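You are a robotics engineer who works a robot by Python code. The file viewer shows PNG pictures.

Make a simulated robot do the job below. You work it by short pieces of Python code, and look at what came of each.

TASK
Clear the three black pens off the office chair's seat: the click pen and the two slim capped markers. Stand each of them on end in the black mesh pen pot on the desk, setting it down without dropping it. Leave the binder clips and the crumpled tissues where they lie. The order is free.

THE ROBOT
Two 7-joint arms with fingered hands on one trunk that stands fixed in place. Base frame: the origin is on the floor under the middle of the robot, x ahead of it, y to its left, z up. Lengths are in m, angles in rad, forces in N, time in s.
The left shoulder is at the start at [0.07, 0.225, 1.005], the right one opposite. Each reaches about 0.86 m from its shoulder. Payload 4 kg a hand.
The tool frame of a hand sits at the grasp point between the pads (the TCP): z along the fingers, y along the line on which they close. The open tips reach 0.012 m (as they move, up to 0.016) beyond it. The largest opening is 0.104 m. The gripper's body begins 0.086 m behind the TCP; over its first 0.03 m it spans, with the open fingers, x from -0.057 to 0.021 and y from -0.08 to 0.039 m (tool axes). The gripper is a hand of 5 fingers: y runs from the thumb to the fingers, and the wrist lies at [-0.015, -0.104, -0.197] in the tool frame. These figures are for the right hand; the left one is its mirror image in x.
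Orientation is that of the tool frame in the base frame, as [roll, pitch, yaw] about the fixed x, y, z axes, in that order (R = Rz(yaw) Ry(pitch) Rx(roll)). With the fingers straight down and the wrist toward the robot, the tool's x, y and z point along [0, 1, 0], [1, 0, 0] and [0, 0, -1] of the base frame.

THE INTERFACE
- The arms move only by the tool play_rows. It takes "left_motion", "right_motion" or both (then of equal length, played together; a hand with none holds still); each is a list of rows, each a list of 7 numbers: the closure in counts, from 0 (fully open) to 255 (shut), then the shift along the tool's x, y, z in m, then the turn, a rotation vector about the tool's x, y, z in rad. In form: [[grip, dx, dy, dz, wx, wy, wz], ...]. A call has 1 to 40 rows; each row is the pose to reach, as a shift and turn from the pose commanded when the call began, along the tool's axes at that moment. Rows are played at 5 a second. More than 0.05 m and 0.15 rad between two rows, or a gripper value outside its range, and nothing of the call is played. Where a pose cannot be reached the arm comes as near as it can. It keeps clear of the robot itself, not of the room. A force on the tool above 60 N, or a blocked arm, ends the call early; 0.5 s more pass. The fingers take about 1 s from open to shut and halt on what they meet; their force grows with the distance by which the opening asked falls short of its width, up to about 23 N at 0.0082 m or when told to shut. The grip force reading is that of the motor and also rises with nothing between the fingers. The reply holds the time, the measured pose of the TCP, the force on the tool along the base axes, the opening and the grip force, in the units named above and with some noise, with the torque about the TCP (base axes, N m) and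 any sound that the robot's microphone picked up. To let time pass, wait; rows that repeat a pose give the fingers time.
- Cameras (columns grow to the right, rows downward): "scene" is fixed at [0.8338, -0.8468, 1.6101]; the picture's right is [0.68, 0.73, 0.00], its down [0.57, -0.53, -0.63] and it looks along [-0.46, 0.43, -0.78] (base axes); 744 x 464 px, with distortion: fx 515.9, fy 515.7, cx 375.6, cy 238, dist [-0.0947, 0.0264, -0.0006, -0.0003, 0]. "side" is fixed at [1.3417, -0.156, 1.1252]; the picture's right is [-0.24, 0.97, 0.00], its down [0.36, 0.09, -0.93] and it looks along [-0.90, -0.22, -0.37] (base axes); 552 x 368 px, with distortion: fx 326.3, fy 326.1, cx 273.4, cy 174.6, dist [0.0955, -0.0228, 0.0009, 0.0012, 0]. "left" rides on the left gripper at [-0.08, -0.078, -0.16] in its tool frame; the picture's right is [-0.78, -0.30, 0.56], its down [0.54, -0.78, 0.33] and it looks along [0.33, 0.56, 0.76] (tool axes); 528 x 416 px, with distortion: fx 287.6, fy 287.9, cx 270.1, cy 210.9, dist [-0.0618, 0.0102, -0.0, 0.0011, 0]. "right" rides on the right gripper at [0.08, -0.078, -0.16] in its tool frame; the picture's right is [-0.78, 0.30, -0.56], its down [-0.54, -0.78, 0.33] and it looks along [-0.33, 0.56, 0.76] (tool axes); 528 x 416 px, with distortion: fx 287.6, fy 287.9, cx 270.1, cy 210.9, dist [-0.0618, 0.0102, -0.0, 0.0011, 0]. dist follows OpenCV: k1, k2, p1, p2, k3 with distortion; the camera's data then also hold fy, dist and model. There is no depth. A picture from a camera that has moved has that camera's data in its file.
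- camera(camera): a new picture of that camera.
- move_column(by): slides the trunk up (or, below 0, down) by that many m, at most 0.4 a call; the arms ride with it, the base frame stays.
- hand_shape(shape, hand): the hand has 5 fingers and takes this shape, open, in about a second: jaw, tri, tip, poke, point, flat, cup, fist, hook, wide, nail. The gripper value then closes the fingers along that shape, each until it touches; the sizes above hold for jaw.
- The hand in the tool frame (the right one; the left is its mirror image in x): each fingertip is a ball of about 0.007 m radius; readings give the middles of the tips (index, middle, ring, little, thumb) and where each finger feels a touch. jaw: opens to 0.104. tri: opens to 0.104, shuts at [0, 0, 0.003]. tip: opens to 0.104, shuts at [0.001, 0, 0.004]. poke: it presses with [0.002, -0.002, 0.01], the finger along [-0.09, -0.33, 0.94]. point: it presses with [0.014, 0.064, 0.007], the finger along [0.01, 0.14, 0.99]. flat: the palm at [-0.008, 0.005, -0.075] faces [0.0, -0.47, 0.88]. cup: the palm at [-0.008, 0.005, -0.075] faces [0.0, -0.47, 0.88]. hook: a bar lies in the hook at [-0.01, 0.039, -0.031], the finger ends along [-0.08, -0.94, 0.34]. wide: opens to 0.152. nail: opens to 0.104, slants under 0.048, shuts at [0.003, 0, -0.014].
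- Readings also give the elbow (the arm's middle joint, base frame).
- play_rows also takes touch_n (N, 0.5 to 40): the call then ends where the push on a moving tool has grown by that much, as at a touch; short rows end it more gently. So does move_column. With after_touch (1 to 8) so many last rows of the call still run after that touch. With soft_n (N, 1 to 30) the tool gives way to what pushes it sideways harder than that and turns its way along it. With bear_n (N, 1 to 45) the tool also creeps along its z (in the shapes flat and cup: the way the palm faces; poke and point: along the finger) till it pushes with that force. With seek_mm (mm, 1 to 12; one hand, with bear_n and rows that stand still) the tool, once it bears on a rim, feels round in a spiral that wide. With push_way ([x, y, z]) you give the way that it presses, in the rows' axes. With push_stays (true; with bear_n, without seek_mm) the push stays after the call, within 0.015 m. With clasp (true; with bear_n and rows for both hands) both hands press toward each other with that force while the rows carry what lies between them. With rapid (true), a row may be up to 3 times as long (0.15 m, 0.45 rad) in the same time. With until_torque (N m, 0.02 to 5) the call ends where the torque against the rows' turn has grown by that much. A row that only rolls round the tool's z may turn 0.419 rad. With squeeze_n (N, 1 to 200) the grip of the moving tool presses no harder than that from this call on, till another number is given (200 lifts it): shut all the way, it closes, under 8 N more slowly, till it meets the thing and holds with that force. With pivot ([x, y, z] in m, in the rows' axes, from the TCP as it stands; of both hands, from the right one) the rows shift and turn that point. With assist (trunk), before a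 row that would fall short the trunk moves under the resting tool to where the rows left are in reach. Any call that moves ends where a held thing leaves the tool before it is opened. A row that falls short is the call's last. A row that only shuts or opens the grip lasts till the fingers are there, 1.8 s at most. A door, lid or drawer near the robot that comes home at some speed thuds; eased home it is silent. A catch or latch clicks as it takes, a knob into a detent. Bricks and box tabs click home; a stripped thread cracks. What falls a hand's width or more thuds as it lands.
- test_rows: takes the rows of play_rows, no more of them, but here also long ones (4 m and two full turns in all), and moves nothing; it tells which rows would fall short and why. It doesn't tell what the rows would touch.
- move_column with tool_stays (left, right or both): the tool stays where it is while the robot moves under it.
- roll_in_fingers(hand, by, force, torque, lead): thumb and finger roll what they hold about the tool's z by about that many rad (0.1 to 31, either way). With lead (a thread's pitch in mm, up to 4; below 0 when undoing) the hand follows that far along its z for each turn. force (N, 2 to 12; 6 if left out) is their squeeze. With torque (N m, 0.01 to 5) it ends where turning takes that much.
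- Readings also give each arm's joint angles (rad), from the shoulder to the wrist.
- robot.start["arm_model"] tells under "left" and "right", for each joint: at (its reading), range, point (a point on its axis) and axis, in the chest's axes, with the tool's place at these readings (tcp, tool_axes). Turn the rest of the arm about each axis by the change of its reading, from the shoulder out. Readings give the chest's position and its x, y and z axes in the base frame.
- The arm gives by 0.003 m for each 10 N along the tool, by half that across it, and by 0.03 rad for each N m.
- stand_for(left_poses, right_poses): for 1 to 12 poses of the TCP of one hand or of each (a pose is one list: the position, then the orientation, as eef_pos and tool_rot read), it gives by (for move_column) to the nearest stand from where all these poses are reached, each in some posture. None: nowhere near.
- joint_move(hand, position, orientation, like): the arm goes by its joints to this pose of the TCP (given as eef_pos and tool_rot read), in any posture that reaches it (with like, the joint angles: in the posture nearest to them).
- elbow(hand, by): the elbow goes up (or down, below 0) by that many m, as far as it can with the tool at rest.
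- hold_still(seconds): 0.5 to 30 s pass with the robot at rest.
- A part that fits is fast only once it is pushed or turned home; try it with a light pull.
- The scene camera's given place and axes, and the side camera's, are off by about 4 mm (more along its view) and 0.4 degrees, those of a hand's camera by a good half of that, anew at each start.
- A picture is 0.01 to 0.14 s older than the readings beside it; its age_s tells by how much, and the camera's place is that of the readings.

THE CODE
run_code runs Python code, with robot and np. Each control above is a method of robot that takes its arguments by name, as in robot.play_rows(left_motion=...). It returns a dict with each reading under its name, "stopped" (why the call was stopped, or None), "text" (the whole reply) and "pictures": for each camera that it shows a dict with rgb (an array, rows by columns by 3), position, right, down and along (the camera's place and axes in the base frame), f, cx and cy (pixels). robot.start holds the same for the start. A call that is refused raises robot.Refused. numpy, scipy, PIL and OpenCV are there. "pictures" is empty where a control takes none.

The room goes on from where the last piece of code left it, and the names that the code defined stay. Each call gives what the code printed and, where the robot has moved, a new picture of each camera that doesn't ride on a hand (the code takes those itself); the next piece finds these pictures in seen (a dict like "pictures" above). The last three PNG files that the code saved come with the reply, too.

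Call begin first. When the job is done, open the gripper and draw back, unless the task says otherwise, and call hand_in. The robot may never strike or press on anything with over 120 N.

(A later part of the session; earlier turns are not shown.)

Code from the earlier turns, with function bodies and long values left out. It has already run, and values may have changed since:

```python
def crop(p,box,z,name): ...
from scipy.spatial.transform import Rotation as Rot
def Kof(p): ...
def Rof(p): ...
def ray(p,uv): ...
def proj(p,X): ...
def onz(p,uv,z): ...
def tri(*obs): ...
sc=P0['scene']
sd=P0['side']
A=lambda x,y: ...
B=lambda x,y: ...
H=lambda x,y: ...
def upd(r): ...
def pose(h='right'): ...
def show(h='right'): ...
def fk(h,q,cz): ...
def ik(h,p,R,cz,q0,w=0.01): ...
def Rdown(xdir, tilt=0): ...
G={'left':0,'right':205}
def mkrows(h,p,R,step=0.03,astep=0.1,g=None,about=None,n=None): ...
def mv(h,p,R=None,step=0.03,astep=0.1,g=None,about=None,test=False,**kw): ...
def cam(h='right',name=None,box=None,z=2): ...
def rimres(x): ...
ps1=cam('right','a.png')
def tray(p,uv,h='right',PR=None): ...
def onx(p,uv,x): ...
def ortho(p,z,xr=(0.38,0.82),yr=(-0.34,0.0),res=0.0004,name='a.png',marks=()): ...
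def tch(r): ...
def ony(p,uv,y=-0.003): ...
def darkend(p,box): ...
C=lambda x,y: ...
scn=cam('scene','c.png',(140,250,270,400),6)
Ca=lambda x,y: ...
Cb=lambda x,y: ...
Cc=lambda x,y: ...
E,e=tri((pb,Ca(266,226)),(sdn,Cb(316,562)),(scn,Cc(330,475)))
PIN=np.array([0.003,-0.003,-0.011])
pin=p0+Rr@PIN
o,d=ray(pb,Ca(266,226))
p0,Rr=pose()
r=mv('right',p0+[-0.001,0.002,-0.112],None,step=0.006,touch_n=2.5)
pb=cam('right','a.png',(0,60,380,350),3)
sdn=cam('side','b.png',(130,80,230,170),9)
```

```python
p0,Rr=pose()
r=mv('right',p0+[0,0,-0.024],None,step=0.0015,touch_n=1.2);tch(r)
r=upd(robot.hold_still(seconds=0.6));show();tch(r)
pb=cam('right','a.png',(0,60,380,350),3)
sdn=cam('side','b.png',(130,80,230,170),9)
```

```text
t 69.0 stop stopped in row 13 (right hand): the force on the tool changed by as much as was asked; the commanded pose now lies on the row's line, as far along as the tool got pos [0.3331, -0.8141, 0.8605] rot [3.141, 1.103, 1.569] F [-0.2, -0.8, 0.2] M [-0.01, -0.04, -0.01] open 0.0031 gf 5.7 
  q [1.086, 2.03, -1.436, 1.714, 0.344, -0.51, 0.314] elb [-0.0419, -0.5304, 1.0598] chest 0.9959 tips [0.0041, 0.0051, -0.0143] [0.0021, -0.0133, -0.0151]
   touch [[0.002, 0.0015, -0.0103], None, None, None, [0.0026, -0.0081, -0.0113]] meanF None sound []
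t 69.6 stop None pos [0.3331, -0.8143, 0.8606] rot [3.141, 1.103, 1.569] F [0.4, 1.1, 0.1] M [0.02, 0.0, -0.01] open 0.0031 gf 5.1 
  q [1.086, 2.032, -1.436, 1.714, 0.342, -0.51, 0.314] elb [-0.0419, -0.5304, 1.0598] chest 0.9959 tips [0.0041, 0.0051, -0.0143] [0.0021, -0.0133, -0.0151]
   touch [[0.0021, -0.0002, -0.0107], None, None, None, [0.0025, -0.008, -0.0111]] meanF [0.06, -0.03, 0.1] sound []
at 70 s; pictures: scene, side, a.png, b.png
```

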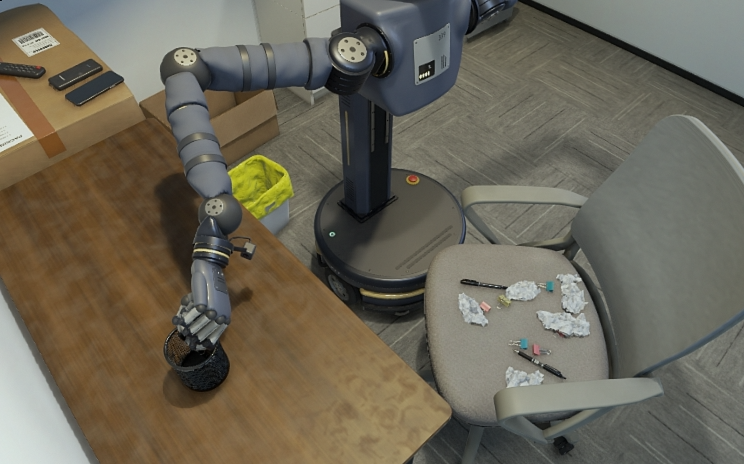

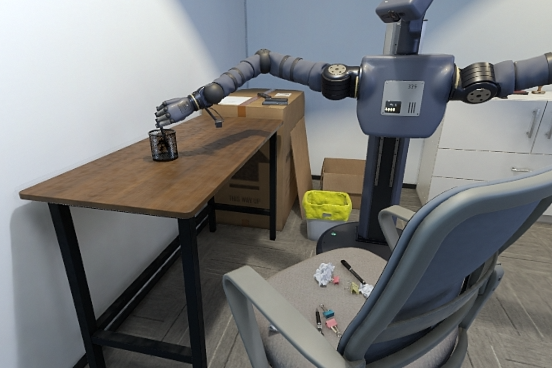

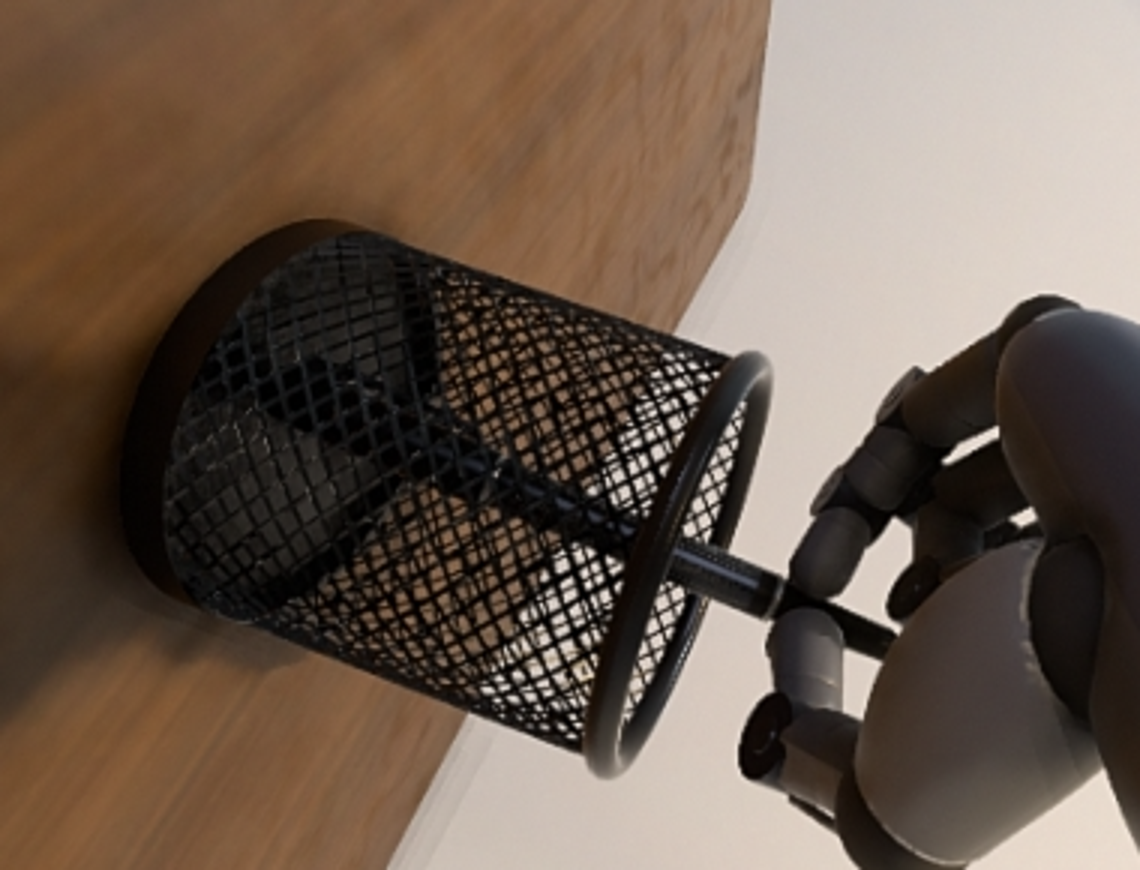

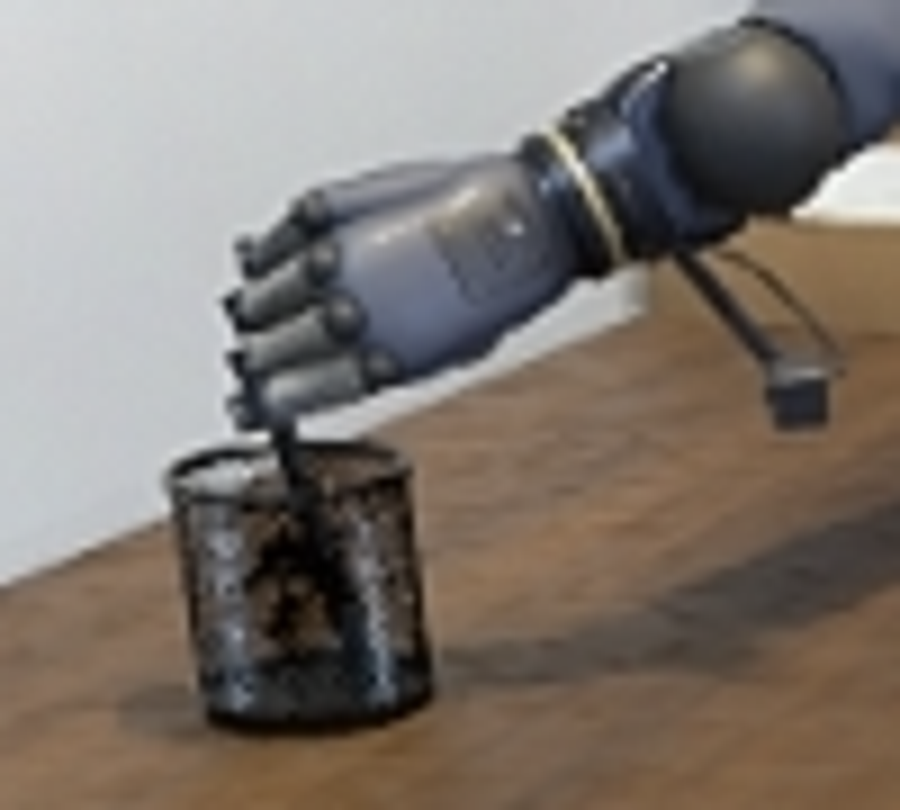

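```python
p0,Rr=pose();Et=np.array([0.117,-0.003,0.026]);E=p0+Rr@Et;print(E)
r=mv('right',E,Rdown((0,1),-0.93),about=Et,step=0.003,astep=0.03);tch(r)
p0,Rr=pose();print(p0+Rr@Et)
r=mv('right',p0+[0,0,-0.004],None,step=0.001,touch_n=1.2);tch(r)
p0,Rr=pose();print(p0+Rr@Et)
pb=cam('right','a.png',(0,60,380,350),3)
```

```text
[ 0.3302 -0.7847  0.7444]
t 71.2 stop None pos [0.3338, -0.8327, 0.8537] rot [3.136, 0.928, 1.568] F [0.7, 0.2, 0.8] M [0.0, 0.01, 0.01] open 0.0031 gf 4.7 
  q [0.784, 2.032, -1.253, 1.546, 0.801, -0.305, 0.117] elb [-0.0156, -0.5294, 1.089] chest 0.9959 tips [0.0041, 0.0051, -0.0143] [0.0021, -0.0133, -0.0151]
   touch [[0.0022, -0.0002, -0.0101], None, None, None, [0.0012, -0.0077, -0.011]] meanF None sound []
[ 0.3311 -0.7834  0.7445]
t 72.2 stop stopped in row 3 (right hand): the force on the tool changed by as much as was asked; the commanded pose now lies on the row's line, as far along as the tool got pos [0.3339, -0.8323, 0.8534] rot [3.136, 0.928, 1.568] F [-0.8, 0.0, 0.0] M [0.01, 0.0, 0.02] open 0.003 gf 5.0 
  q [0.787, 2.032, -1.253, 1.548, 0.798, -0.307, 0.119] elb [-0.0156, -0.5294, 1.089] chest 0.9959 tips [0.0041, 0.0051, -0.0143] [0.0021, -0.0133, -0.0151]
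   touch [[0.0019, -0.0007, -0.0099], None, None, None, [0.0021, -0.0083, -0.0106]] meanF None sound []
[ 0.3312 -0.783   0.7442]
at 72 s; pictures: scene, side, a.png
```

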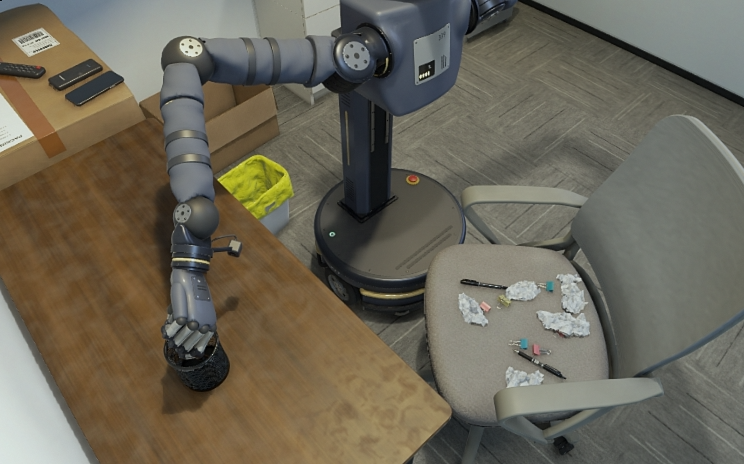

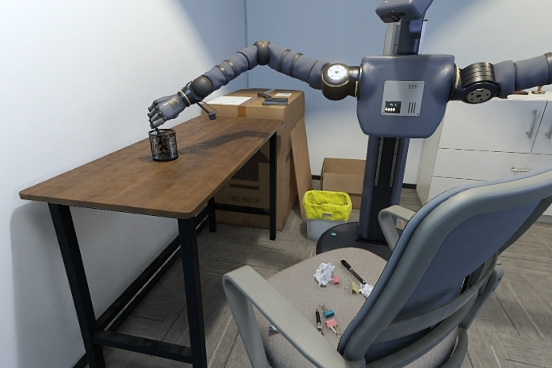

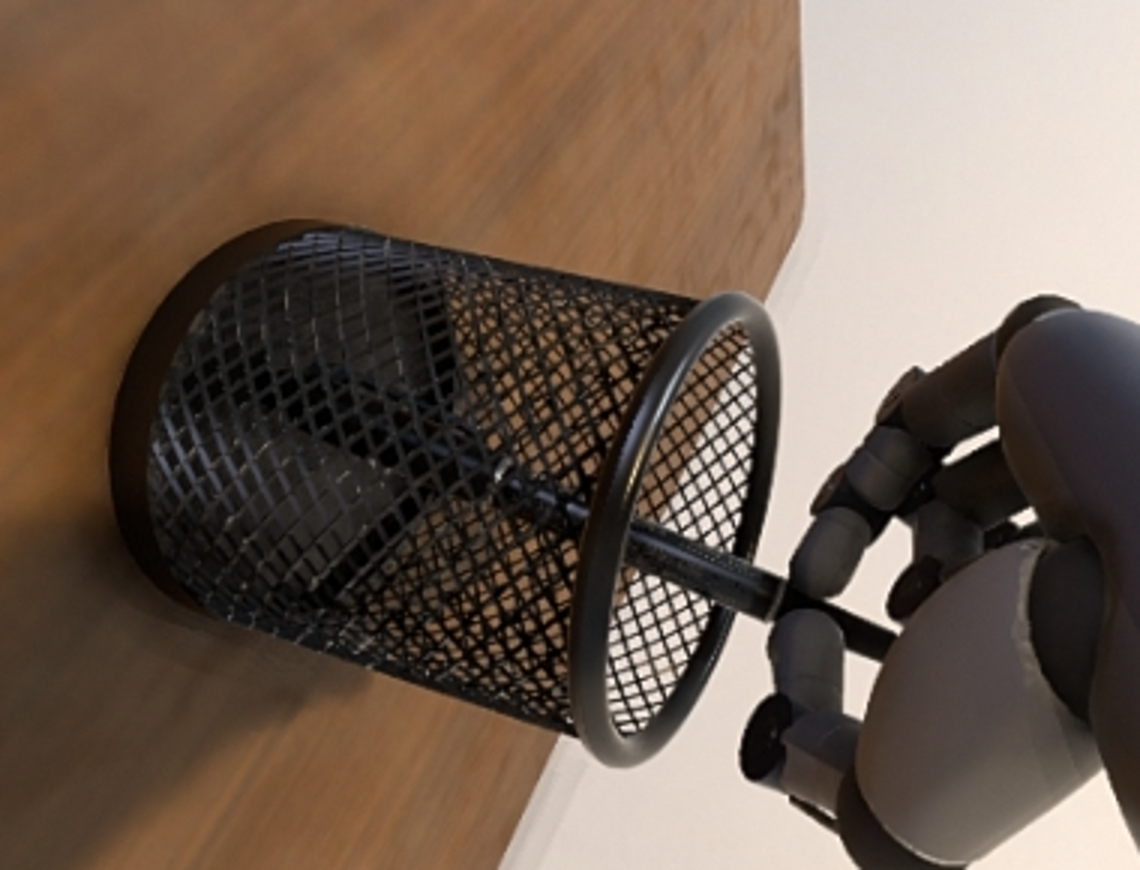

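```python
r=upd(robot.play_rows(right_motion=[[g,0,0,0,0,0,0] for g in (240,228,216,205,205,205)]));G['right']=205;show();tch(r)
pb=cam('right','a.png',(0,60,380,350),3)
p0,Rr=pose()
r=mv('right',p0+[0,0.03,0.06],None,step=0.008);tch(r)
pb=cam('right','b.png',(0,60,380,350),3)
```

```text
t 74.4 stop None pos [0.334, -0.8325, 0.8535] rot [3.133, 0.928, 1.565] F [0.3, 0.2, 0.4] M [0.01, -0.01, 0.02] open 0.0194 gf 0.0 
  q [0.789, 2.032, -1.255, 1.548, 0.796, -0.307, 0.12] elb [-0.0156, -0.5294, 1.089] chest 0.9959 tips [0.003, 0.0165, -0.0129] [0.0033, -0.0177, -0.0148]
   touch None meanF [0.09, -0.02, -0.04] sound []
t 76.6 stop None pos [0.3337, -0.803, 0.9129] rot [3.133, 0.93, 1.565] F [0.1, -0.5, -0.4] M [-0.01, 0.01, 0.0] open 0.0194 gf 0.0 
  q [0.663, 2.169, -1.086, 1.669, 0.974, -0.363, 0.052] elb [-0.0283, -0.5069, 1.1354] chest 0.9959 tips [0.003, 0.0165, -0.0129] [0.0033, -0.0177, -0.0148]
   touch None meanF None sound []
at 77 s; pictures: scene, side, a.png, b.png
```

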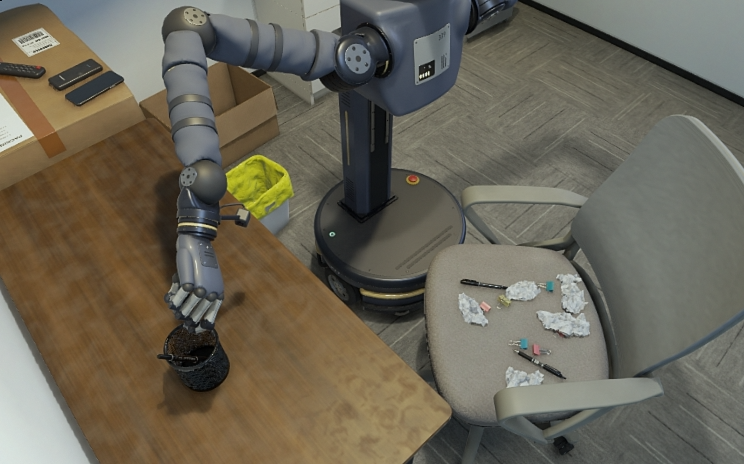

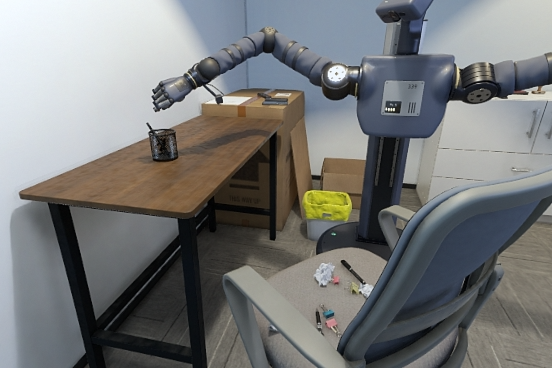

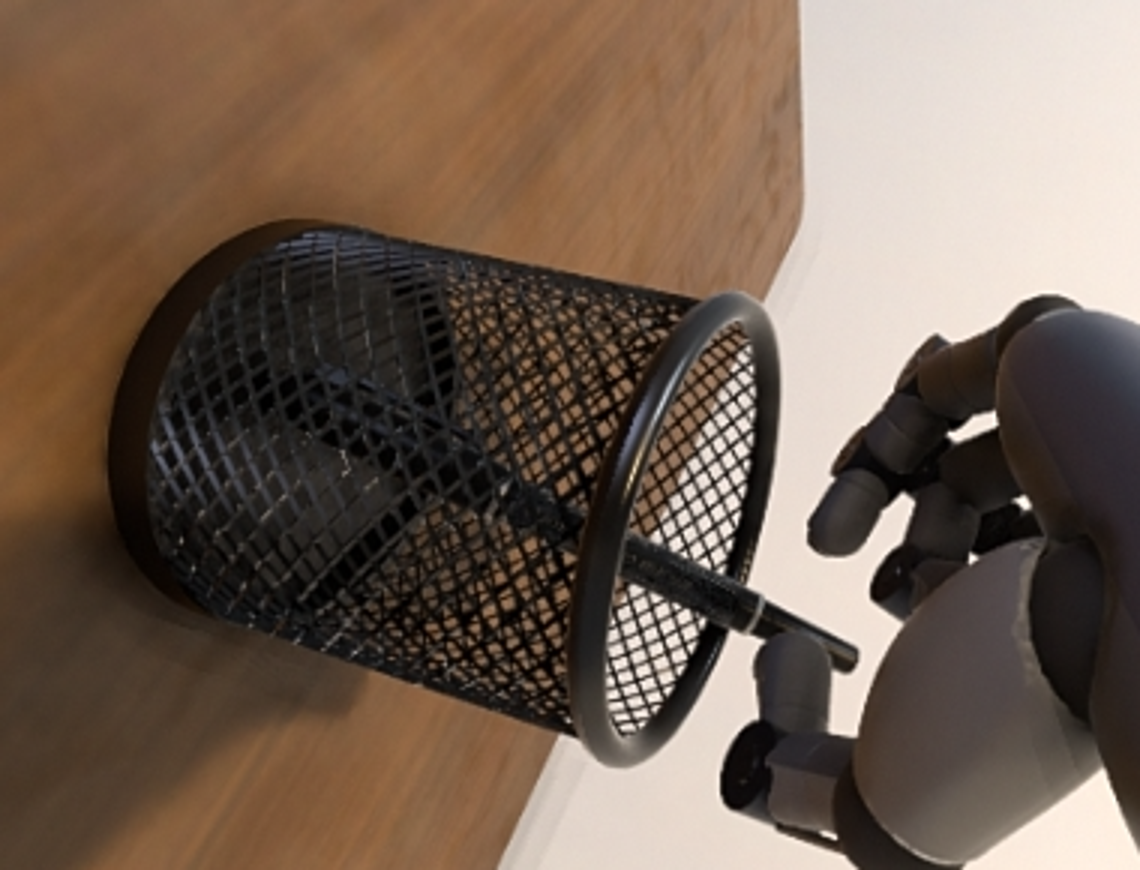

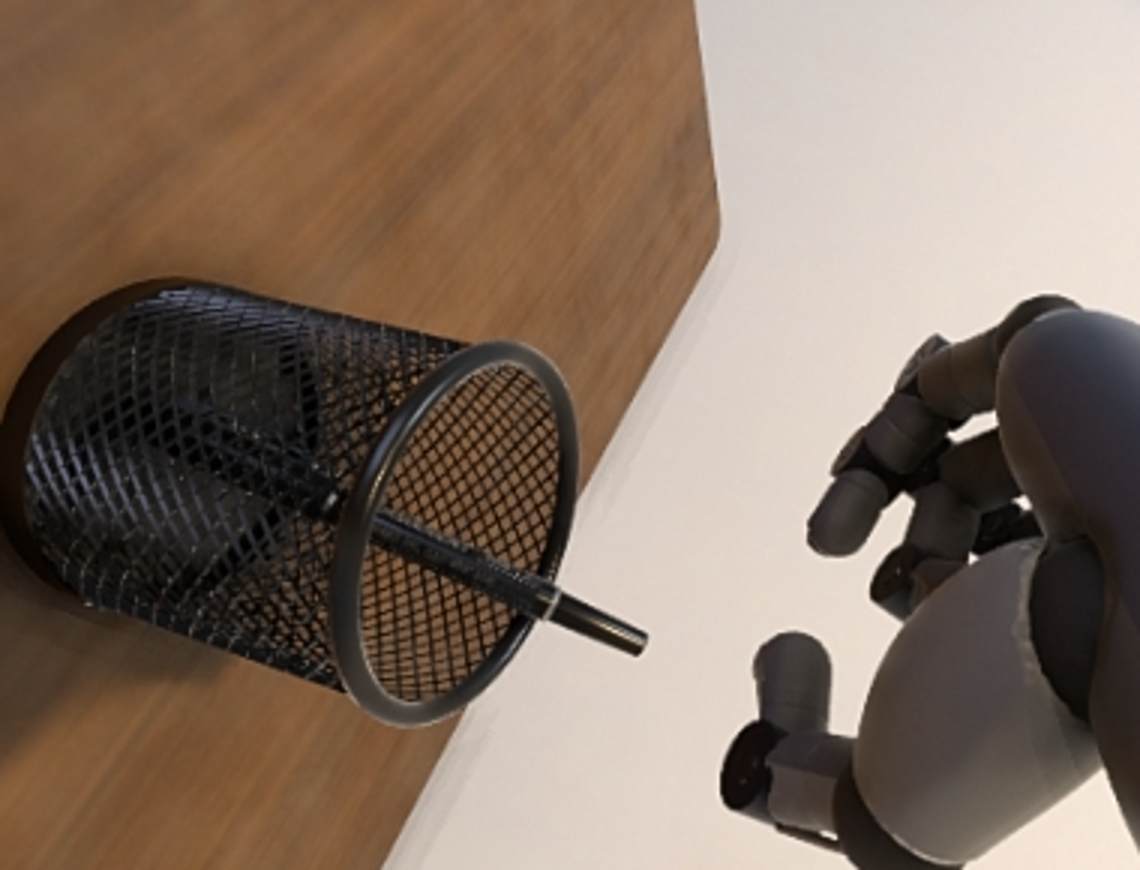

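```python
ppot1=pb
r=mv('right',(0.36,-0.62,1.0),Rdown((0,1),-0.4))
r=mv('right',(0.44,-0.25,0.88),Rdown((0.79,0.61),0),test=True)
q0=np.array([-1.0,2.38,0.5,1.87,0.9,-0.58,1.5])
for cz in (1.0,0.9,0.82,0.75):
  for qq in (q0,np.array([0.2,1.2,-0.6,1.9,0.3,-1.2,2.0])):
    q,e=ik('right',np.array([0.438,-0.135,0.458]),Rdown((0.79,0.61),0),cz,qq);pts=fk('right',q,cz)[2]
    print('m1',cz,'err %.3f'%e,q.round(2),'elb',pts[3].round(2),'wr',pts[5].round(2))
crop(seen['scene'] if 'scene' in seen else sc,(440,170,600,300),6,'a.png')
crop(sd,(360,190,440,280),10,'b.png')
```

```text
t 78.6 stop None pos [0.3602, -0.6207, 1.0007] rot [-3.138, 0.403, 1.574] F [0.7, 0.0, -0.7] M [0.03, -0.02, 0.03] open 0.0194 gf 0.0 
  q [0.62, 2.33, -0.63, 1.813, 1.948, -0.841, -0.267] elb [-0.0443, -0.472, 1.1833] chest 0.9959 tips [0.003, 0.0165, -0.0129] [0.0033, -0.0177, -0.0148]
every row is in reach
right fingertips at the last pose, as now bent (base frame): [[0.454, -0.26, 0.894], [0.432, -0.251, 0.928], [0.418, -0.258, 0.937], [0.408, -0.264, 0.943], [0.433, -0.232, 0.896]]
m1 1.0 err 2.093 [-1.12  2.54  0.3   2.17  0.76 -0.66  2.76] elb [ 0.33 -0.41  1.1 ] wr [ 0.36 -0.25  0.84]
m1 1.0 err 0.000 [ 0.37  0.34 -1.11  1.57 -0.12 -1.69  1.93] elb [ 0.19 -0.32  0.71] wr [ 0.36 -0.06  0.66]
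m1 0.9 err 1.376 [-1.12  2.54  0.46  2.21  0.88 -0.85  2.7 ] elb [ 0.33 -0.41  1.  ] wr [ 0.36 -0.21  0.76]
m1 0.9 err 0.000 [ 0.48  0.4  -1.1   1.86 -0.01 -1.97  1.88] elb [ 0.22 -0.34  0.63] wr [ 0.36 -0.06  0.66]
m1 0.82 err 0.910 [-1.12  2.54  0.64  2.25  1.02 -1.08  2.64] elb [ 0.33 -0.4   0.93] wr [ 0.36 -0.18  0.72]
m1 0.82 err 0.000 [ 1.13  0.51 -1.65  2.03  0.67 -1.98  2.39] elb [ 0.34 -0.37  0.69] wr [ 0.36 -0.06  0.66]
m1 0.75 err 0.595 [-1.12  2.54  0.84  2.27  1.16 -1.31  2.58] elb [ 0.33 -0.4   0.86] wr [ 0.36 -0.14  0.69]
m1 0.75 err 0.000 [ 1.41  0.51 -1.73  2.12  0.95 -1.98  2.49] elb [ 0.36 -0.37  0.7 ] wr [ 0.36 -0.06  0.66]
at 79 s; pictures: scene, side, a.png, b.png
```

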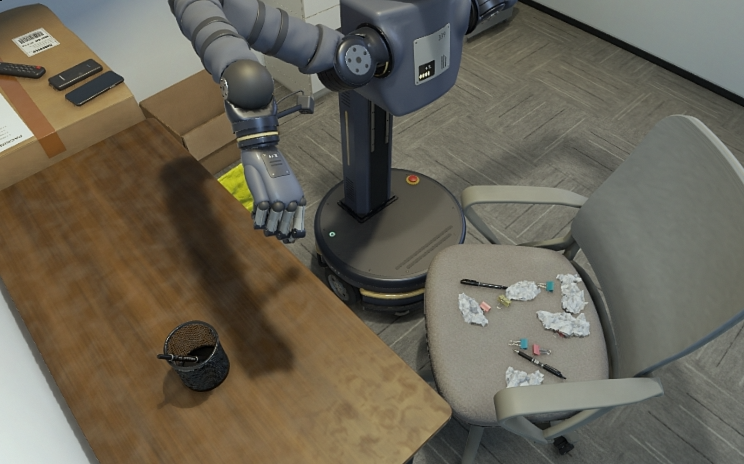

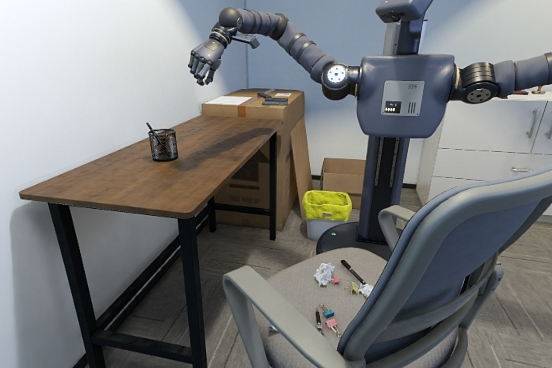

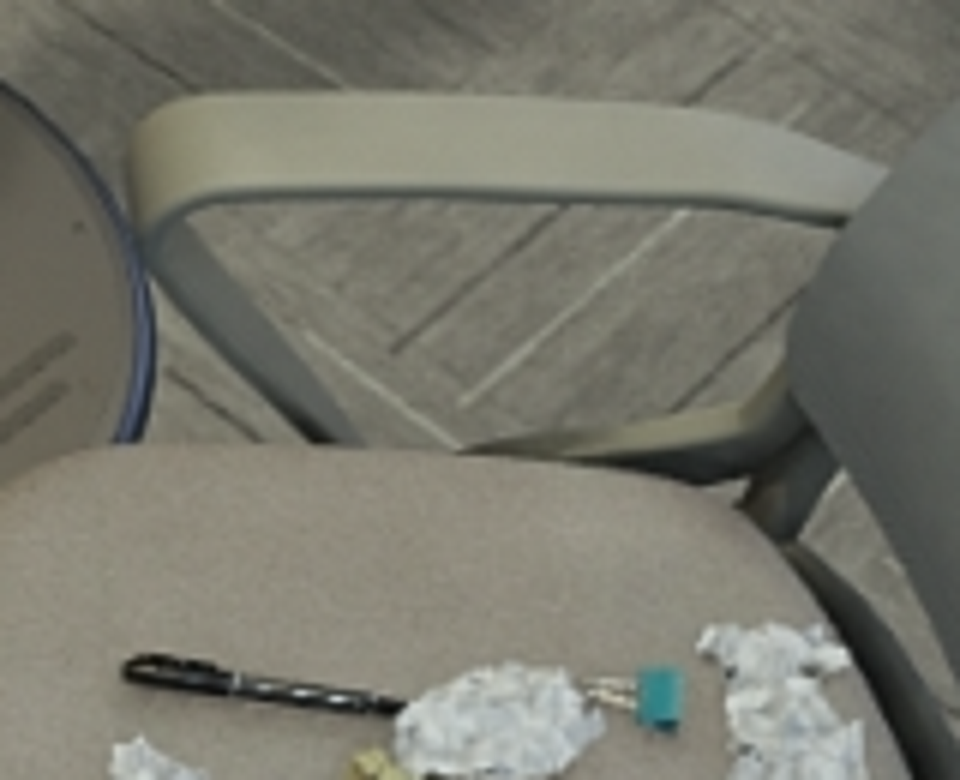

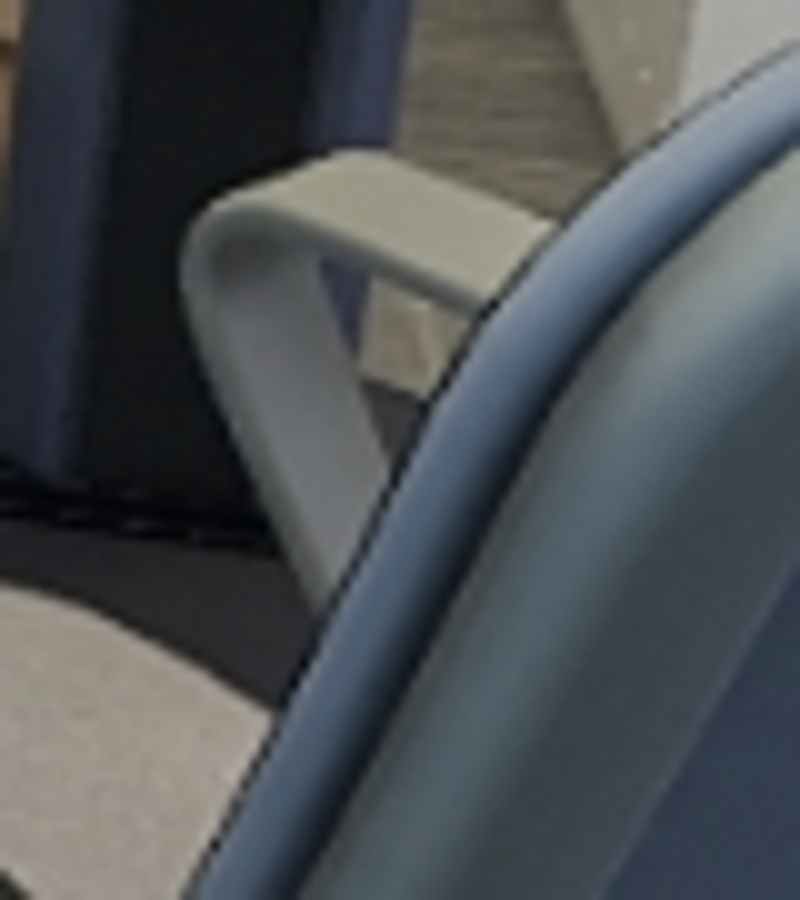

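```python
Sa=lambda x,y:(440+x/6-0.5,170+y/6-0.5);Sb=lambda x,y:(360+x/10-0.5,190+y/10-0.5)
print('inner top front',tri((sc,Sa(205,187)),(sd,Sb(240,200))))
print('outer top front',tri((sc,Sa(195,93)),(sd,Sb(355,152))))
print('inner nose',tri((sc,Sa(143,240)),(sd,Sb(183,270))))
for x,y in [(205,187),(450,185),(700,197),(840,215)]:print(onz(sc,Sa(x,y),0.62))
for tl in (0,0.15):
  for az in (37.7,45,55):
    xd=(np.cos(np.radians(az)),np.sin(np.radians(az)));Rr=Rdown(xd,tl)
    for cz in (1.0,0.95):
        p=np.array([0.438,-0.135,0.458])
        q,e=ik('right',p,Rr,cz,np.array([0.37,0.34,-1.11,1.57,-0.12,-1.69,1.93]));pts=fk('right',q,cz)[2]
        print(tl,az,cz,'err %.3f'%e,q.round(2),'elb',pts[3].round(3),'wr',pts[5].round(3),pts[6].round(3),'cam',(p+Rr@[0.08,-0.078,-0.16]).round(3))
```

```text
inner top front (array([ 0.3298, -0.0325,  0.6246]), [0.0029, 0.0029])
outer top front (array([0.291 , 0.0055, 0.6278]), [0.0031, 0.0031])
inner nose (array([ 0.3123, -0.0457,  0.5869]), [0.0021, 0.0021])
[ 0.3256 -0.0251  0.62  ]
[0.3986 0.0563 0.62  ]
[0.4789 0.1334 0.62  ]
[0.528 0.171 0.62 ]
0 37.7 1.0 err 0.000 [ 0.37  0.34 -1.11  1.57 -0.12 -1.69  1.93] elb [ 0.194 -0.317  0.708] wr [ 0.362 -0.062  0.655] [ 0.383 -0.088  0.611] cam [ 0.454 -0.024  0.618]
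0 37.7 0.95 err 0.000 [ 0.4   0.37 -1.08  1.73 -0.09 -1.83  1.88] elb [ 0.201 -0.327  0.664] wr [ 0.362 -0.062  0.655] [ 0.383 -0.088  0.611] cam [ 0.454 -0.024  0.618]
0 45 1.0 err 0.000 [ 0.38  0.38 -1.15  1.61 -0.12 -1.62  1.86] elb [ 0.193 -0.332  0.713] wr [ 0.354 -0.072  0.655] [ 0.377 -0.095  0.611] cam [ 0.439 -0.023  0.618]
0 45 0.95 err 0.000 [ 0.41  0.42 -1.12  1.77 -0.08 -1.76  1.81] elb [ 0.2   -0.342  0.67 ] wr [ 0.354 -0.072  0.655] [ 0.377 -0.095  0.611] cam [ 0.439 -0.023  0.618]
0 55 1.0 err 0.000 [ 0.39  0.45 -1.19  1.66 -0.11 -1.52  1.77] elb [ 0.193 -0.351  0.721] wr [ 0.344 -0.087  0.655] [ 0.371 -0.106  0.611] cam [ 0.42  -0.025  0.618]
0 55 0.95 err 0.000 [ 0.42  0.48 -1.16  1.82 -0.06 -1.65  1.72] elb [ 0.2   -0.362  0.679] wr [ 0.344 -0.087  0.655] [ 0.371 -0.106  0.611] cam [ 0.42  -0.025  0.618]
0.15 37.7 1.0 err 0.000 [ 0.32  0.4  -1.11  1.65 -0.19 -1.58  2.03] elb [ 0.175 -0.337  0.707] wr [ 0.339 -0.079  0.651] [ 0.365 -0.102  0.607] cam [ 0.434 -0.04   0.628]
0.15 37.7 0.95 err 0.000 [ 0.34  0.43 -1.08  1.81 -0.15 -1.71  1.98] elb [ 0.181 -0.347  0.664] wr [ 0.339 -0.079  0.651] [ 0.365 -0.102  0.607] cam [ 0.434 -0.04   0.628]
0.15 45 1.0 err 0.000 [ 0.32  0.45 -1.14  1.68 -0.17 -1.5   1.97] elb [ 0.175 -0.352  0.714] wr [ 0.333 -0.093  0.651] [ 0.361 -0.111  0.607] cam [ 0.422 -0.041  0.628]
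0.15 45 0.95 err 0.000 [ 0.35  0.48 -1.11  1.84 -0.13 -1.63  1.91] elb [ 0.181 -0.363  0.671] wr [ 0.333 -0.092  0.651] [ 0.361 -0.111  0.607] cam [ 0.422 -0.041  0.628]
0.15 55 1.0 err 0.000 [ 0.34  0.52 -1.18  1.72 -0.15 -1.38  1.87] elb [ 0.176 -0.373  0.724] wr [ 0.327 -0.111  0.651] [ 0.358 -0.125  0.607] cam [ 0.406 -0.045  0.628]
0.15 55 0.95 err 0.000 [ 0.37  0.56 -1.14  1.88 -0.1  -1.51  1.81] elb [ 0.181 -0.384  0.682] wr [ 0.327 -0.111  0.651] [ 0.358 -0.125  0.607] cam [ 0.406 -0.045  0.628]
at 79 s; pictures: none, as the robot has not moved
```

```python
q=np.array([0.38,0.38,-1.15,1.61,-0.12,-1.62,1.86]);Rm=Rdown((np.cos(0.8),np.sin(0.8)),0)
for z,x,y in [(0.46,0.438,-0.135),(0.52,0.445,-0.145),(0.58,0.45,-0.16),(0.64,0.46,-0.18),(0.70,0.47,-0.2),(0.76,0.48,-0.22)]:
    q,e=ik('right',np.array([x,y,z]),Rm,1.0,q);pts=fk('right',q,1.0)[2]
    print(z,'err %.3f'%e,q.round(2),'elb',pts[3].round(3),'wr',pts[5].round(3))
q=np.array([0.6,0.9,-1.2,1.8,0.5,-1.5,1.5])
for az in (90,70,55,45):
    q,e=ik('right',np.array([0.48,-0.24,0.72]),Rdown((np.cos(np.radians(az)),np.sin(np.radians(az)))),1.0,q);pts=fk('right',q,1.0)[2]
    print(az,'err %.3f'%e,q.round(2),'elb',pts[3].round(3),'wr',pts[5].round(3))
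```

```text
0.46 err 0.000 [ 0.38  0.39 -1.15  1.62 -0.11 -1.62  1.85] elb [ 0.193 -0.334  0.713] wr [ 0.353 -0.073  0.657]
0.52 err 0.000 [ 0.42  0.45 -1.1   1.8  -0.05 -1.76  1.78] elb [ 0.204 -0.352  0.726] wr [ 0.36  -0.083  0.717]
0.58 err 0.000 [ 0.48  0.5  -1.04  1.96  0.02 -1.89  1.71] elb [ 0.216 -0.368  0.74 ] wr [ 0.365 -0.098  0.777]
0.64 err 0.000 [ 0.69  0.61 -1.12  2.07  0.25 -1.98  1.79] elb [ 0.254 -0.4    0.789] wr [ 0.375 -0.118  0.837]
0.7 err 0.000 [ 1.    0.74 -1.28  2.14  0.56 -1.98  1.92] elb [ 0.29  -0.432  0.867] wr [ 0.385 -0.138  0.897]
0.76 err 0.000 [ 1.22  0.81 -1.32  2.17  0.76 -1.98  1.92] elb [ 0.298 -0.451  0.922] wr [ 0.395 -0.158  0.957]
90 err 0.000 [ 0.84  1.1  -1.04  2.23  0.68 -1.33  1.08] elb [ 0.2   -0.511  0.898] wr [ 0.376 -0.255  0.917]
70 err 0.000 [ 0.85  0.97 -1.04  2.23  0.57 -1.64  1.4 ] elb [ 0.227 -0.487  0.875] wr [ 0.377 -0.218  0.917]
55 err 0.000 [ 0.86  0.87 -1.04  2.19  0.52 -1.86  1.6 ] elb [ 0.248 -0.465  0.859] wr [ 0.386 -0.192  0.917]
45 err 0.000 [ 0.91  0.81 -1.09  2.15  0.54 -1.98  1.77] elb [ 0.265 -0.453  0.861] wr [ 0.396 -0.177  0.917]
at 79 s; pictures: none, as the robot has not moved
```

```python
r=mv('right',(0.46,-0.34,0.92),Rdown((0,1),0))
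def eul(R): return list(map(float,Rot.from_matrix(R).as_euler('xyz')))
def Raz(az,tl=0): return Rdown((np.cos(np.radians(az)),np.sin(np.radians(az))),tl)
q,e=ik('right',np.array([0.47,-0.28,0.84]),Raz(85),1.0,np.array([0.9,1.1,-1.05,2.25,0.75,-1.55,1.2]));print(q,e,fk('right',q,1.0)[2][3])
r=upd(robot.joint_move(hand='right',position=[0.47,-0.28,0.84],orientation=eul(Raz(85)),like=list(map(float,q))));show()
```

```text
t 81.5 stop None pos [0.4605, -0.3379, 0.9227] rot [-3.14, -0.007, 1.565] F [-0.3, 0.7, 0.9] M [-0.01, 0.01, -0.03] open 0.0194 gf 0.0 
  q [0.026, 2.307, -0.002, 2.161, 1.789, -0.663, 0.735] elb [0.0834, -0.4681, 1.2133] chest 0.9954 tips [0.003, 0.0165, -0.0129] [0.0033, -0.0177, -0.0148]
[ 1.0728  1.2086 -0.8663  2.2829  1.0254 -1.5375  1.029 ] 3.2071650475382845e-05 [ 0.1913 -0.528   0.9488]
t 84.0 stop None pos [0.4701, -0.2804, 0.8402] rot [3.141, 0.003, 1.485] F [-0.7, 0.1, 0.2] M [0.01, -0.01, 0.02] open 0.0194 gf 0.0 
  q [1.033, 1.19, -0.806, 2.283, 1.021, -1.569, 1.012] elb [0.1911, -0.5272, 0.9396] chest 0.9967 tips [0.003, 0.0165, -0.0129] [0.0033, -0.0177, -0.0148]
at 84 s; pictures: scene, side
```

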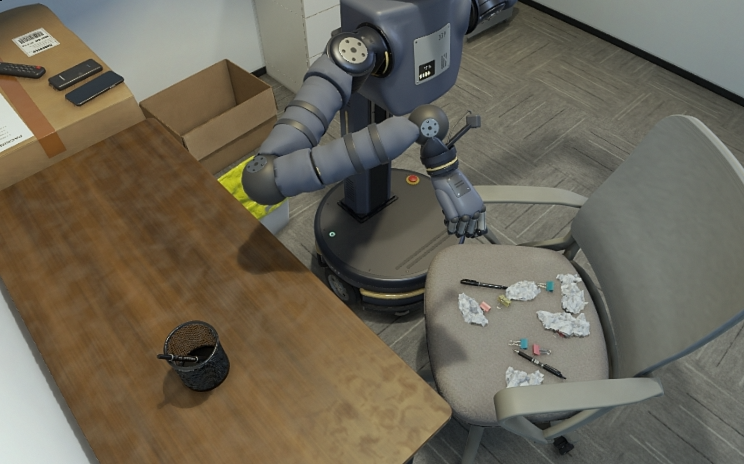

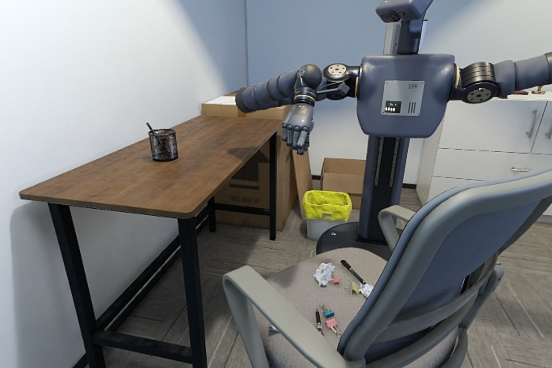

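```python
mv('right',(0.44,-0.19,0.62),Raz(65),test=True)
r=mv('right',(0.44,-0.19,0.62),Raz(65),step=0.02)
pm1=cam('right','a.png')
mv('right',(0.44,-0.14,0.53),Raz(45),test=True)
r=mv('right',(0.44,-0.14,0.53),Raz(45),step=0.012,astep=0.05)
pm2=cam('right','b.png')
sdn=cam('side','c.png',(310,140,430,300),6)
```

```text
every row is in reach
right fingertips at the last pose, as now bent (base frame): [[0.457, -0.193, 0.633], [0.432, -0.196, 0.667], [0.423, -0.209, 0.676], [0.417, -0.218, 0.682], [0.425, -0.179, 0.635]]
t 87.0 stop None pos [0.4389, -0.1887, 0.6199] rot [-3.138, 0.0, 1.134] F [0.3, 0.8, 0.3] M [-0.03, -0.04, 0.01] open 0.0194 gf 0.1 
  q [0.672, 0.799, -1.215, 2.187, 0.255, -1.693, 1.627] elb [0.2277, -0.447, 0.8086] chest 0.9963 tips [0.003, 0.0165, -0.0129] [0.0033, -0.0177, -0.0148]
every row is in reach
right fingertips at the last pose, as now bent (base frame): [[0.455, -0.15, 0.543], [0.432, -0.144, 0.577], [0.419, -0.153, 0.586], [0.41, -0.16, 0.592], [0.431, -0.125, 0.545]]
t 89.2 stop None pos [0.4419, -0.1399, 0.5295] rot [-3.141, -0.001, 0.785] F [0.2, 0.0, 0.4] M [-0.03, 0.0, -0.01] open 0.0194 gf 0.0 
  q [0.564, 0.485, -1.258, 1.836, 0.08, -1.813, 1.922] elb [0.2368, -0.3624, 0.7429] chest 0.9962 tips [0.003, 0.0165, -0.0129] [0.0033, -0.0177, -0.0148]
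at 89 s; pictures: scene, side, a.png, b.png, c.png
```

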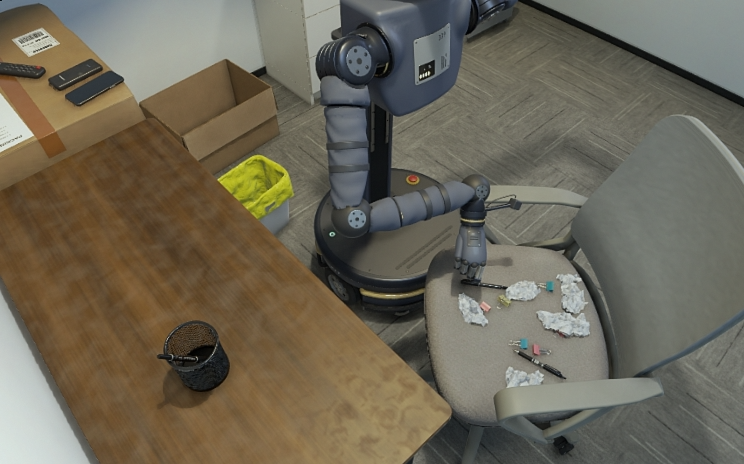

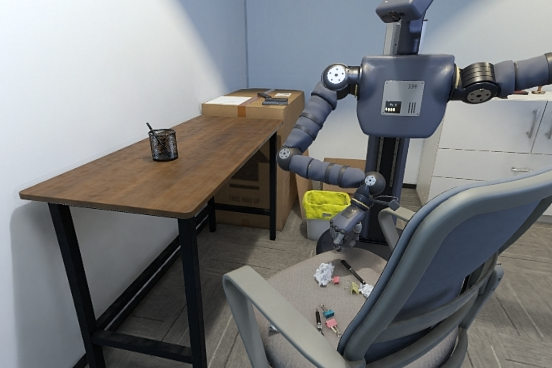

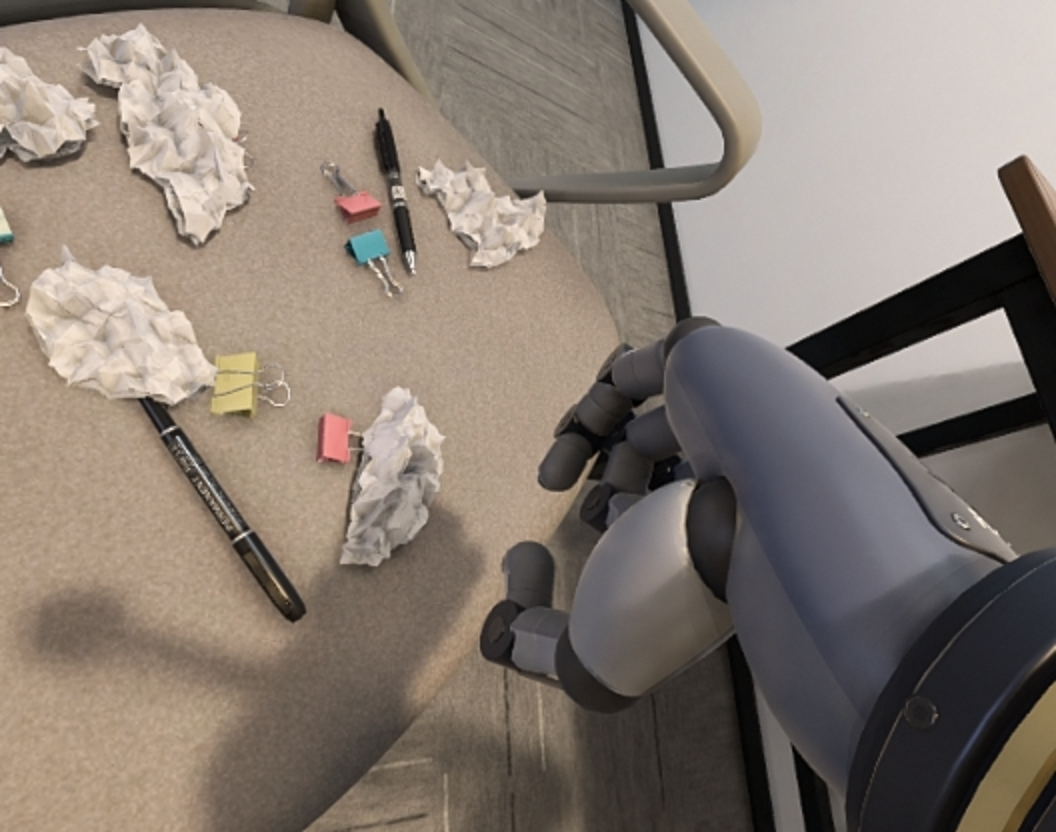

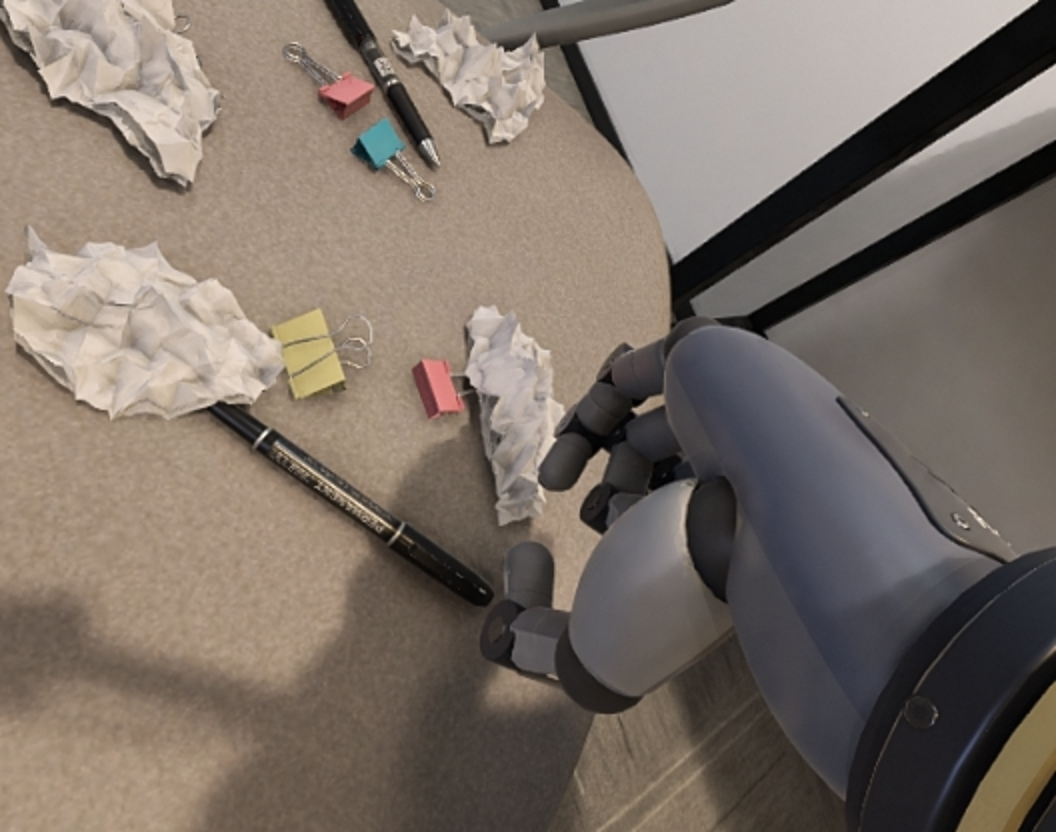

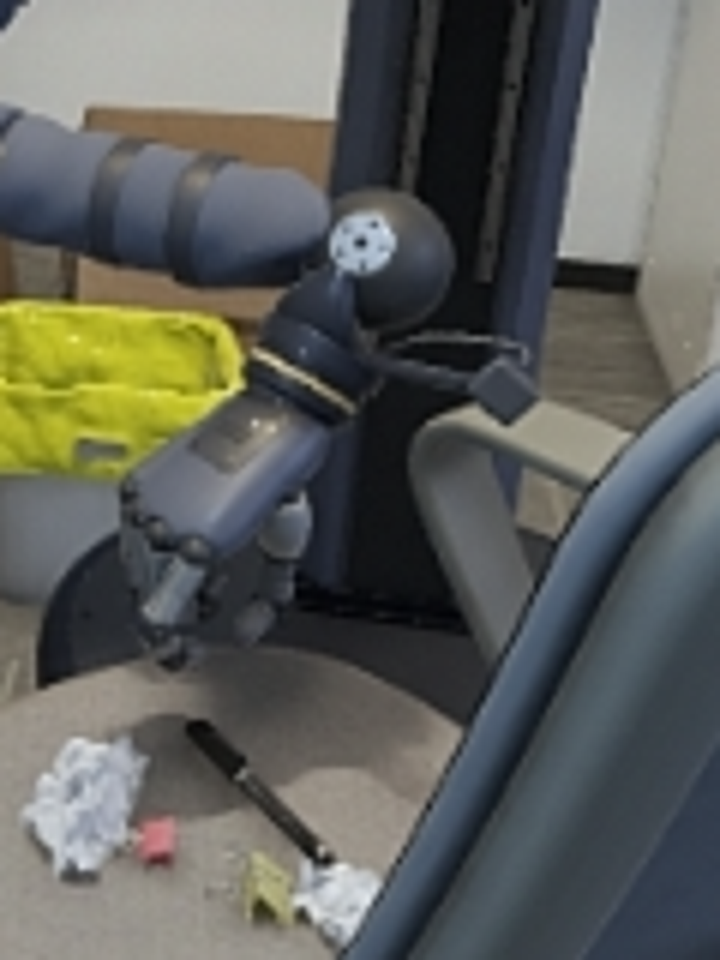

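```python
print('cap',tri((pm1,H(297,615)),(pm2,H(488,599)),(ps1,H(43,711))))
print('ring',tri((pm1,H(243,537)),(pm2,H(396,535)),(ps1,H(39,601))))
print('ring2',tri((pm1,H(169,431)),(pm2,H(261,439)),(ps1,H(33,473))))
print('tissue corner',tri((pm1,H(341,563)),(pm2,H(501,525)),(ps1,H(130,669))))
print('tissue corner2',tri((pm1,H(376,565)),(pm2,H(541,514)),(ps1,H(163,688))))
ortho(pm1,0.469,xr=(0.38,0.60),yr=(-0.25,-0.02),res=0.0003,name='a.png')
ortho(pm2,0.469,xr=(0.38,0.60),yr=(-0.25,-0.02),res=0.0003,name='b.png')
crop(pm2,(90,180,290,320),5,'c.png')
```

```text
cap (array([ 0.4213, -0.1467,  0.4725]), [0.0014, 0.0008, 0.0007])
ring (array([ 0.4587, -0.1183,  0.4702]), [0.0014, 0.0013, 0.0006])
ring2 (array([ 0.508 , -0.0797,  0.468 ]), [0.0015, 0.0013, 0.0003])
tissue corner (array([ 0.4483, -0.1682,  0.4666]), [0.001, 0.0008, 0.0002])
tissue corner2 (array([ 0.4467, -0.1853,  0.4744]), [0.0008, 0.0005, 0.0004])
at 89 s; pictures: a.png, b.png, c.png
```

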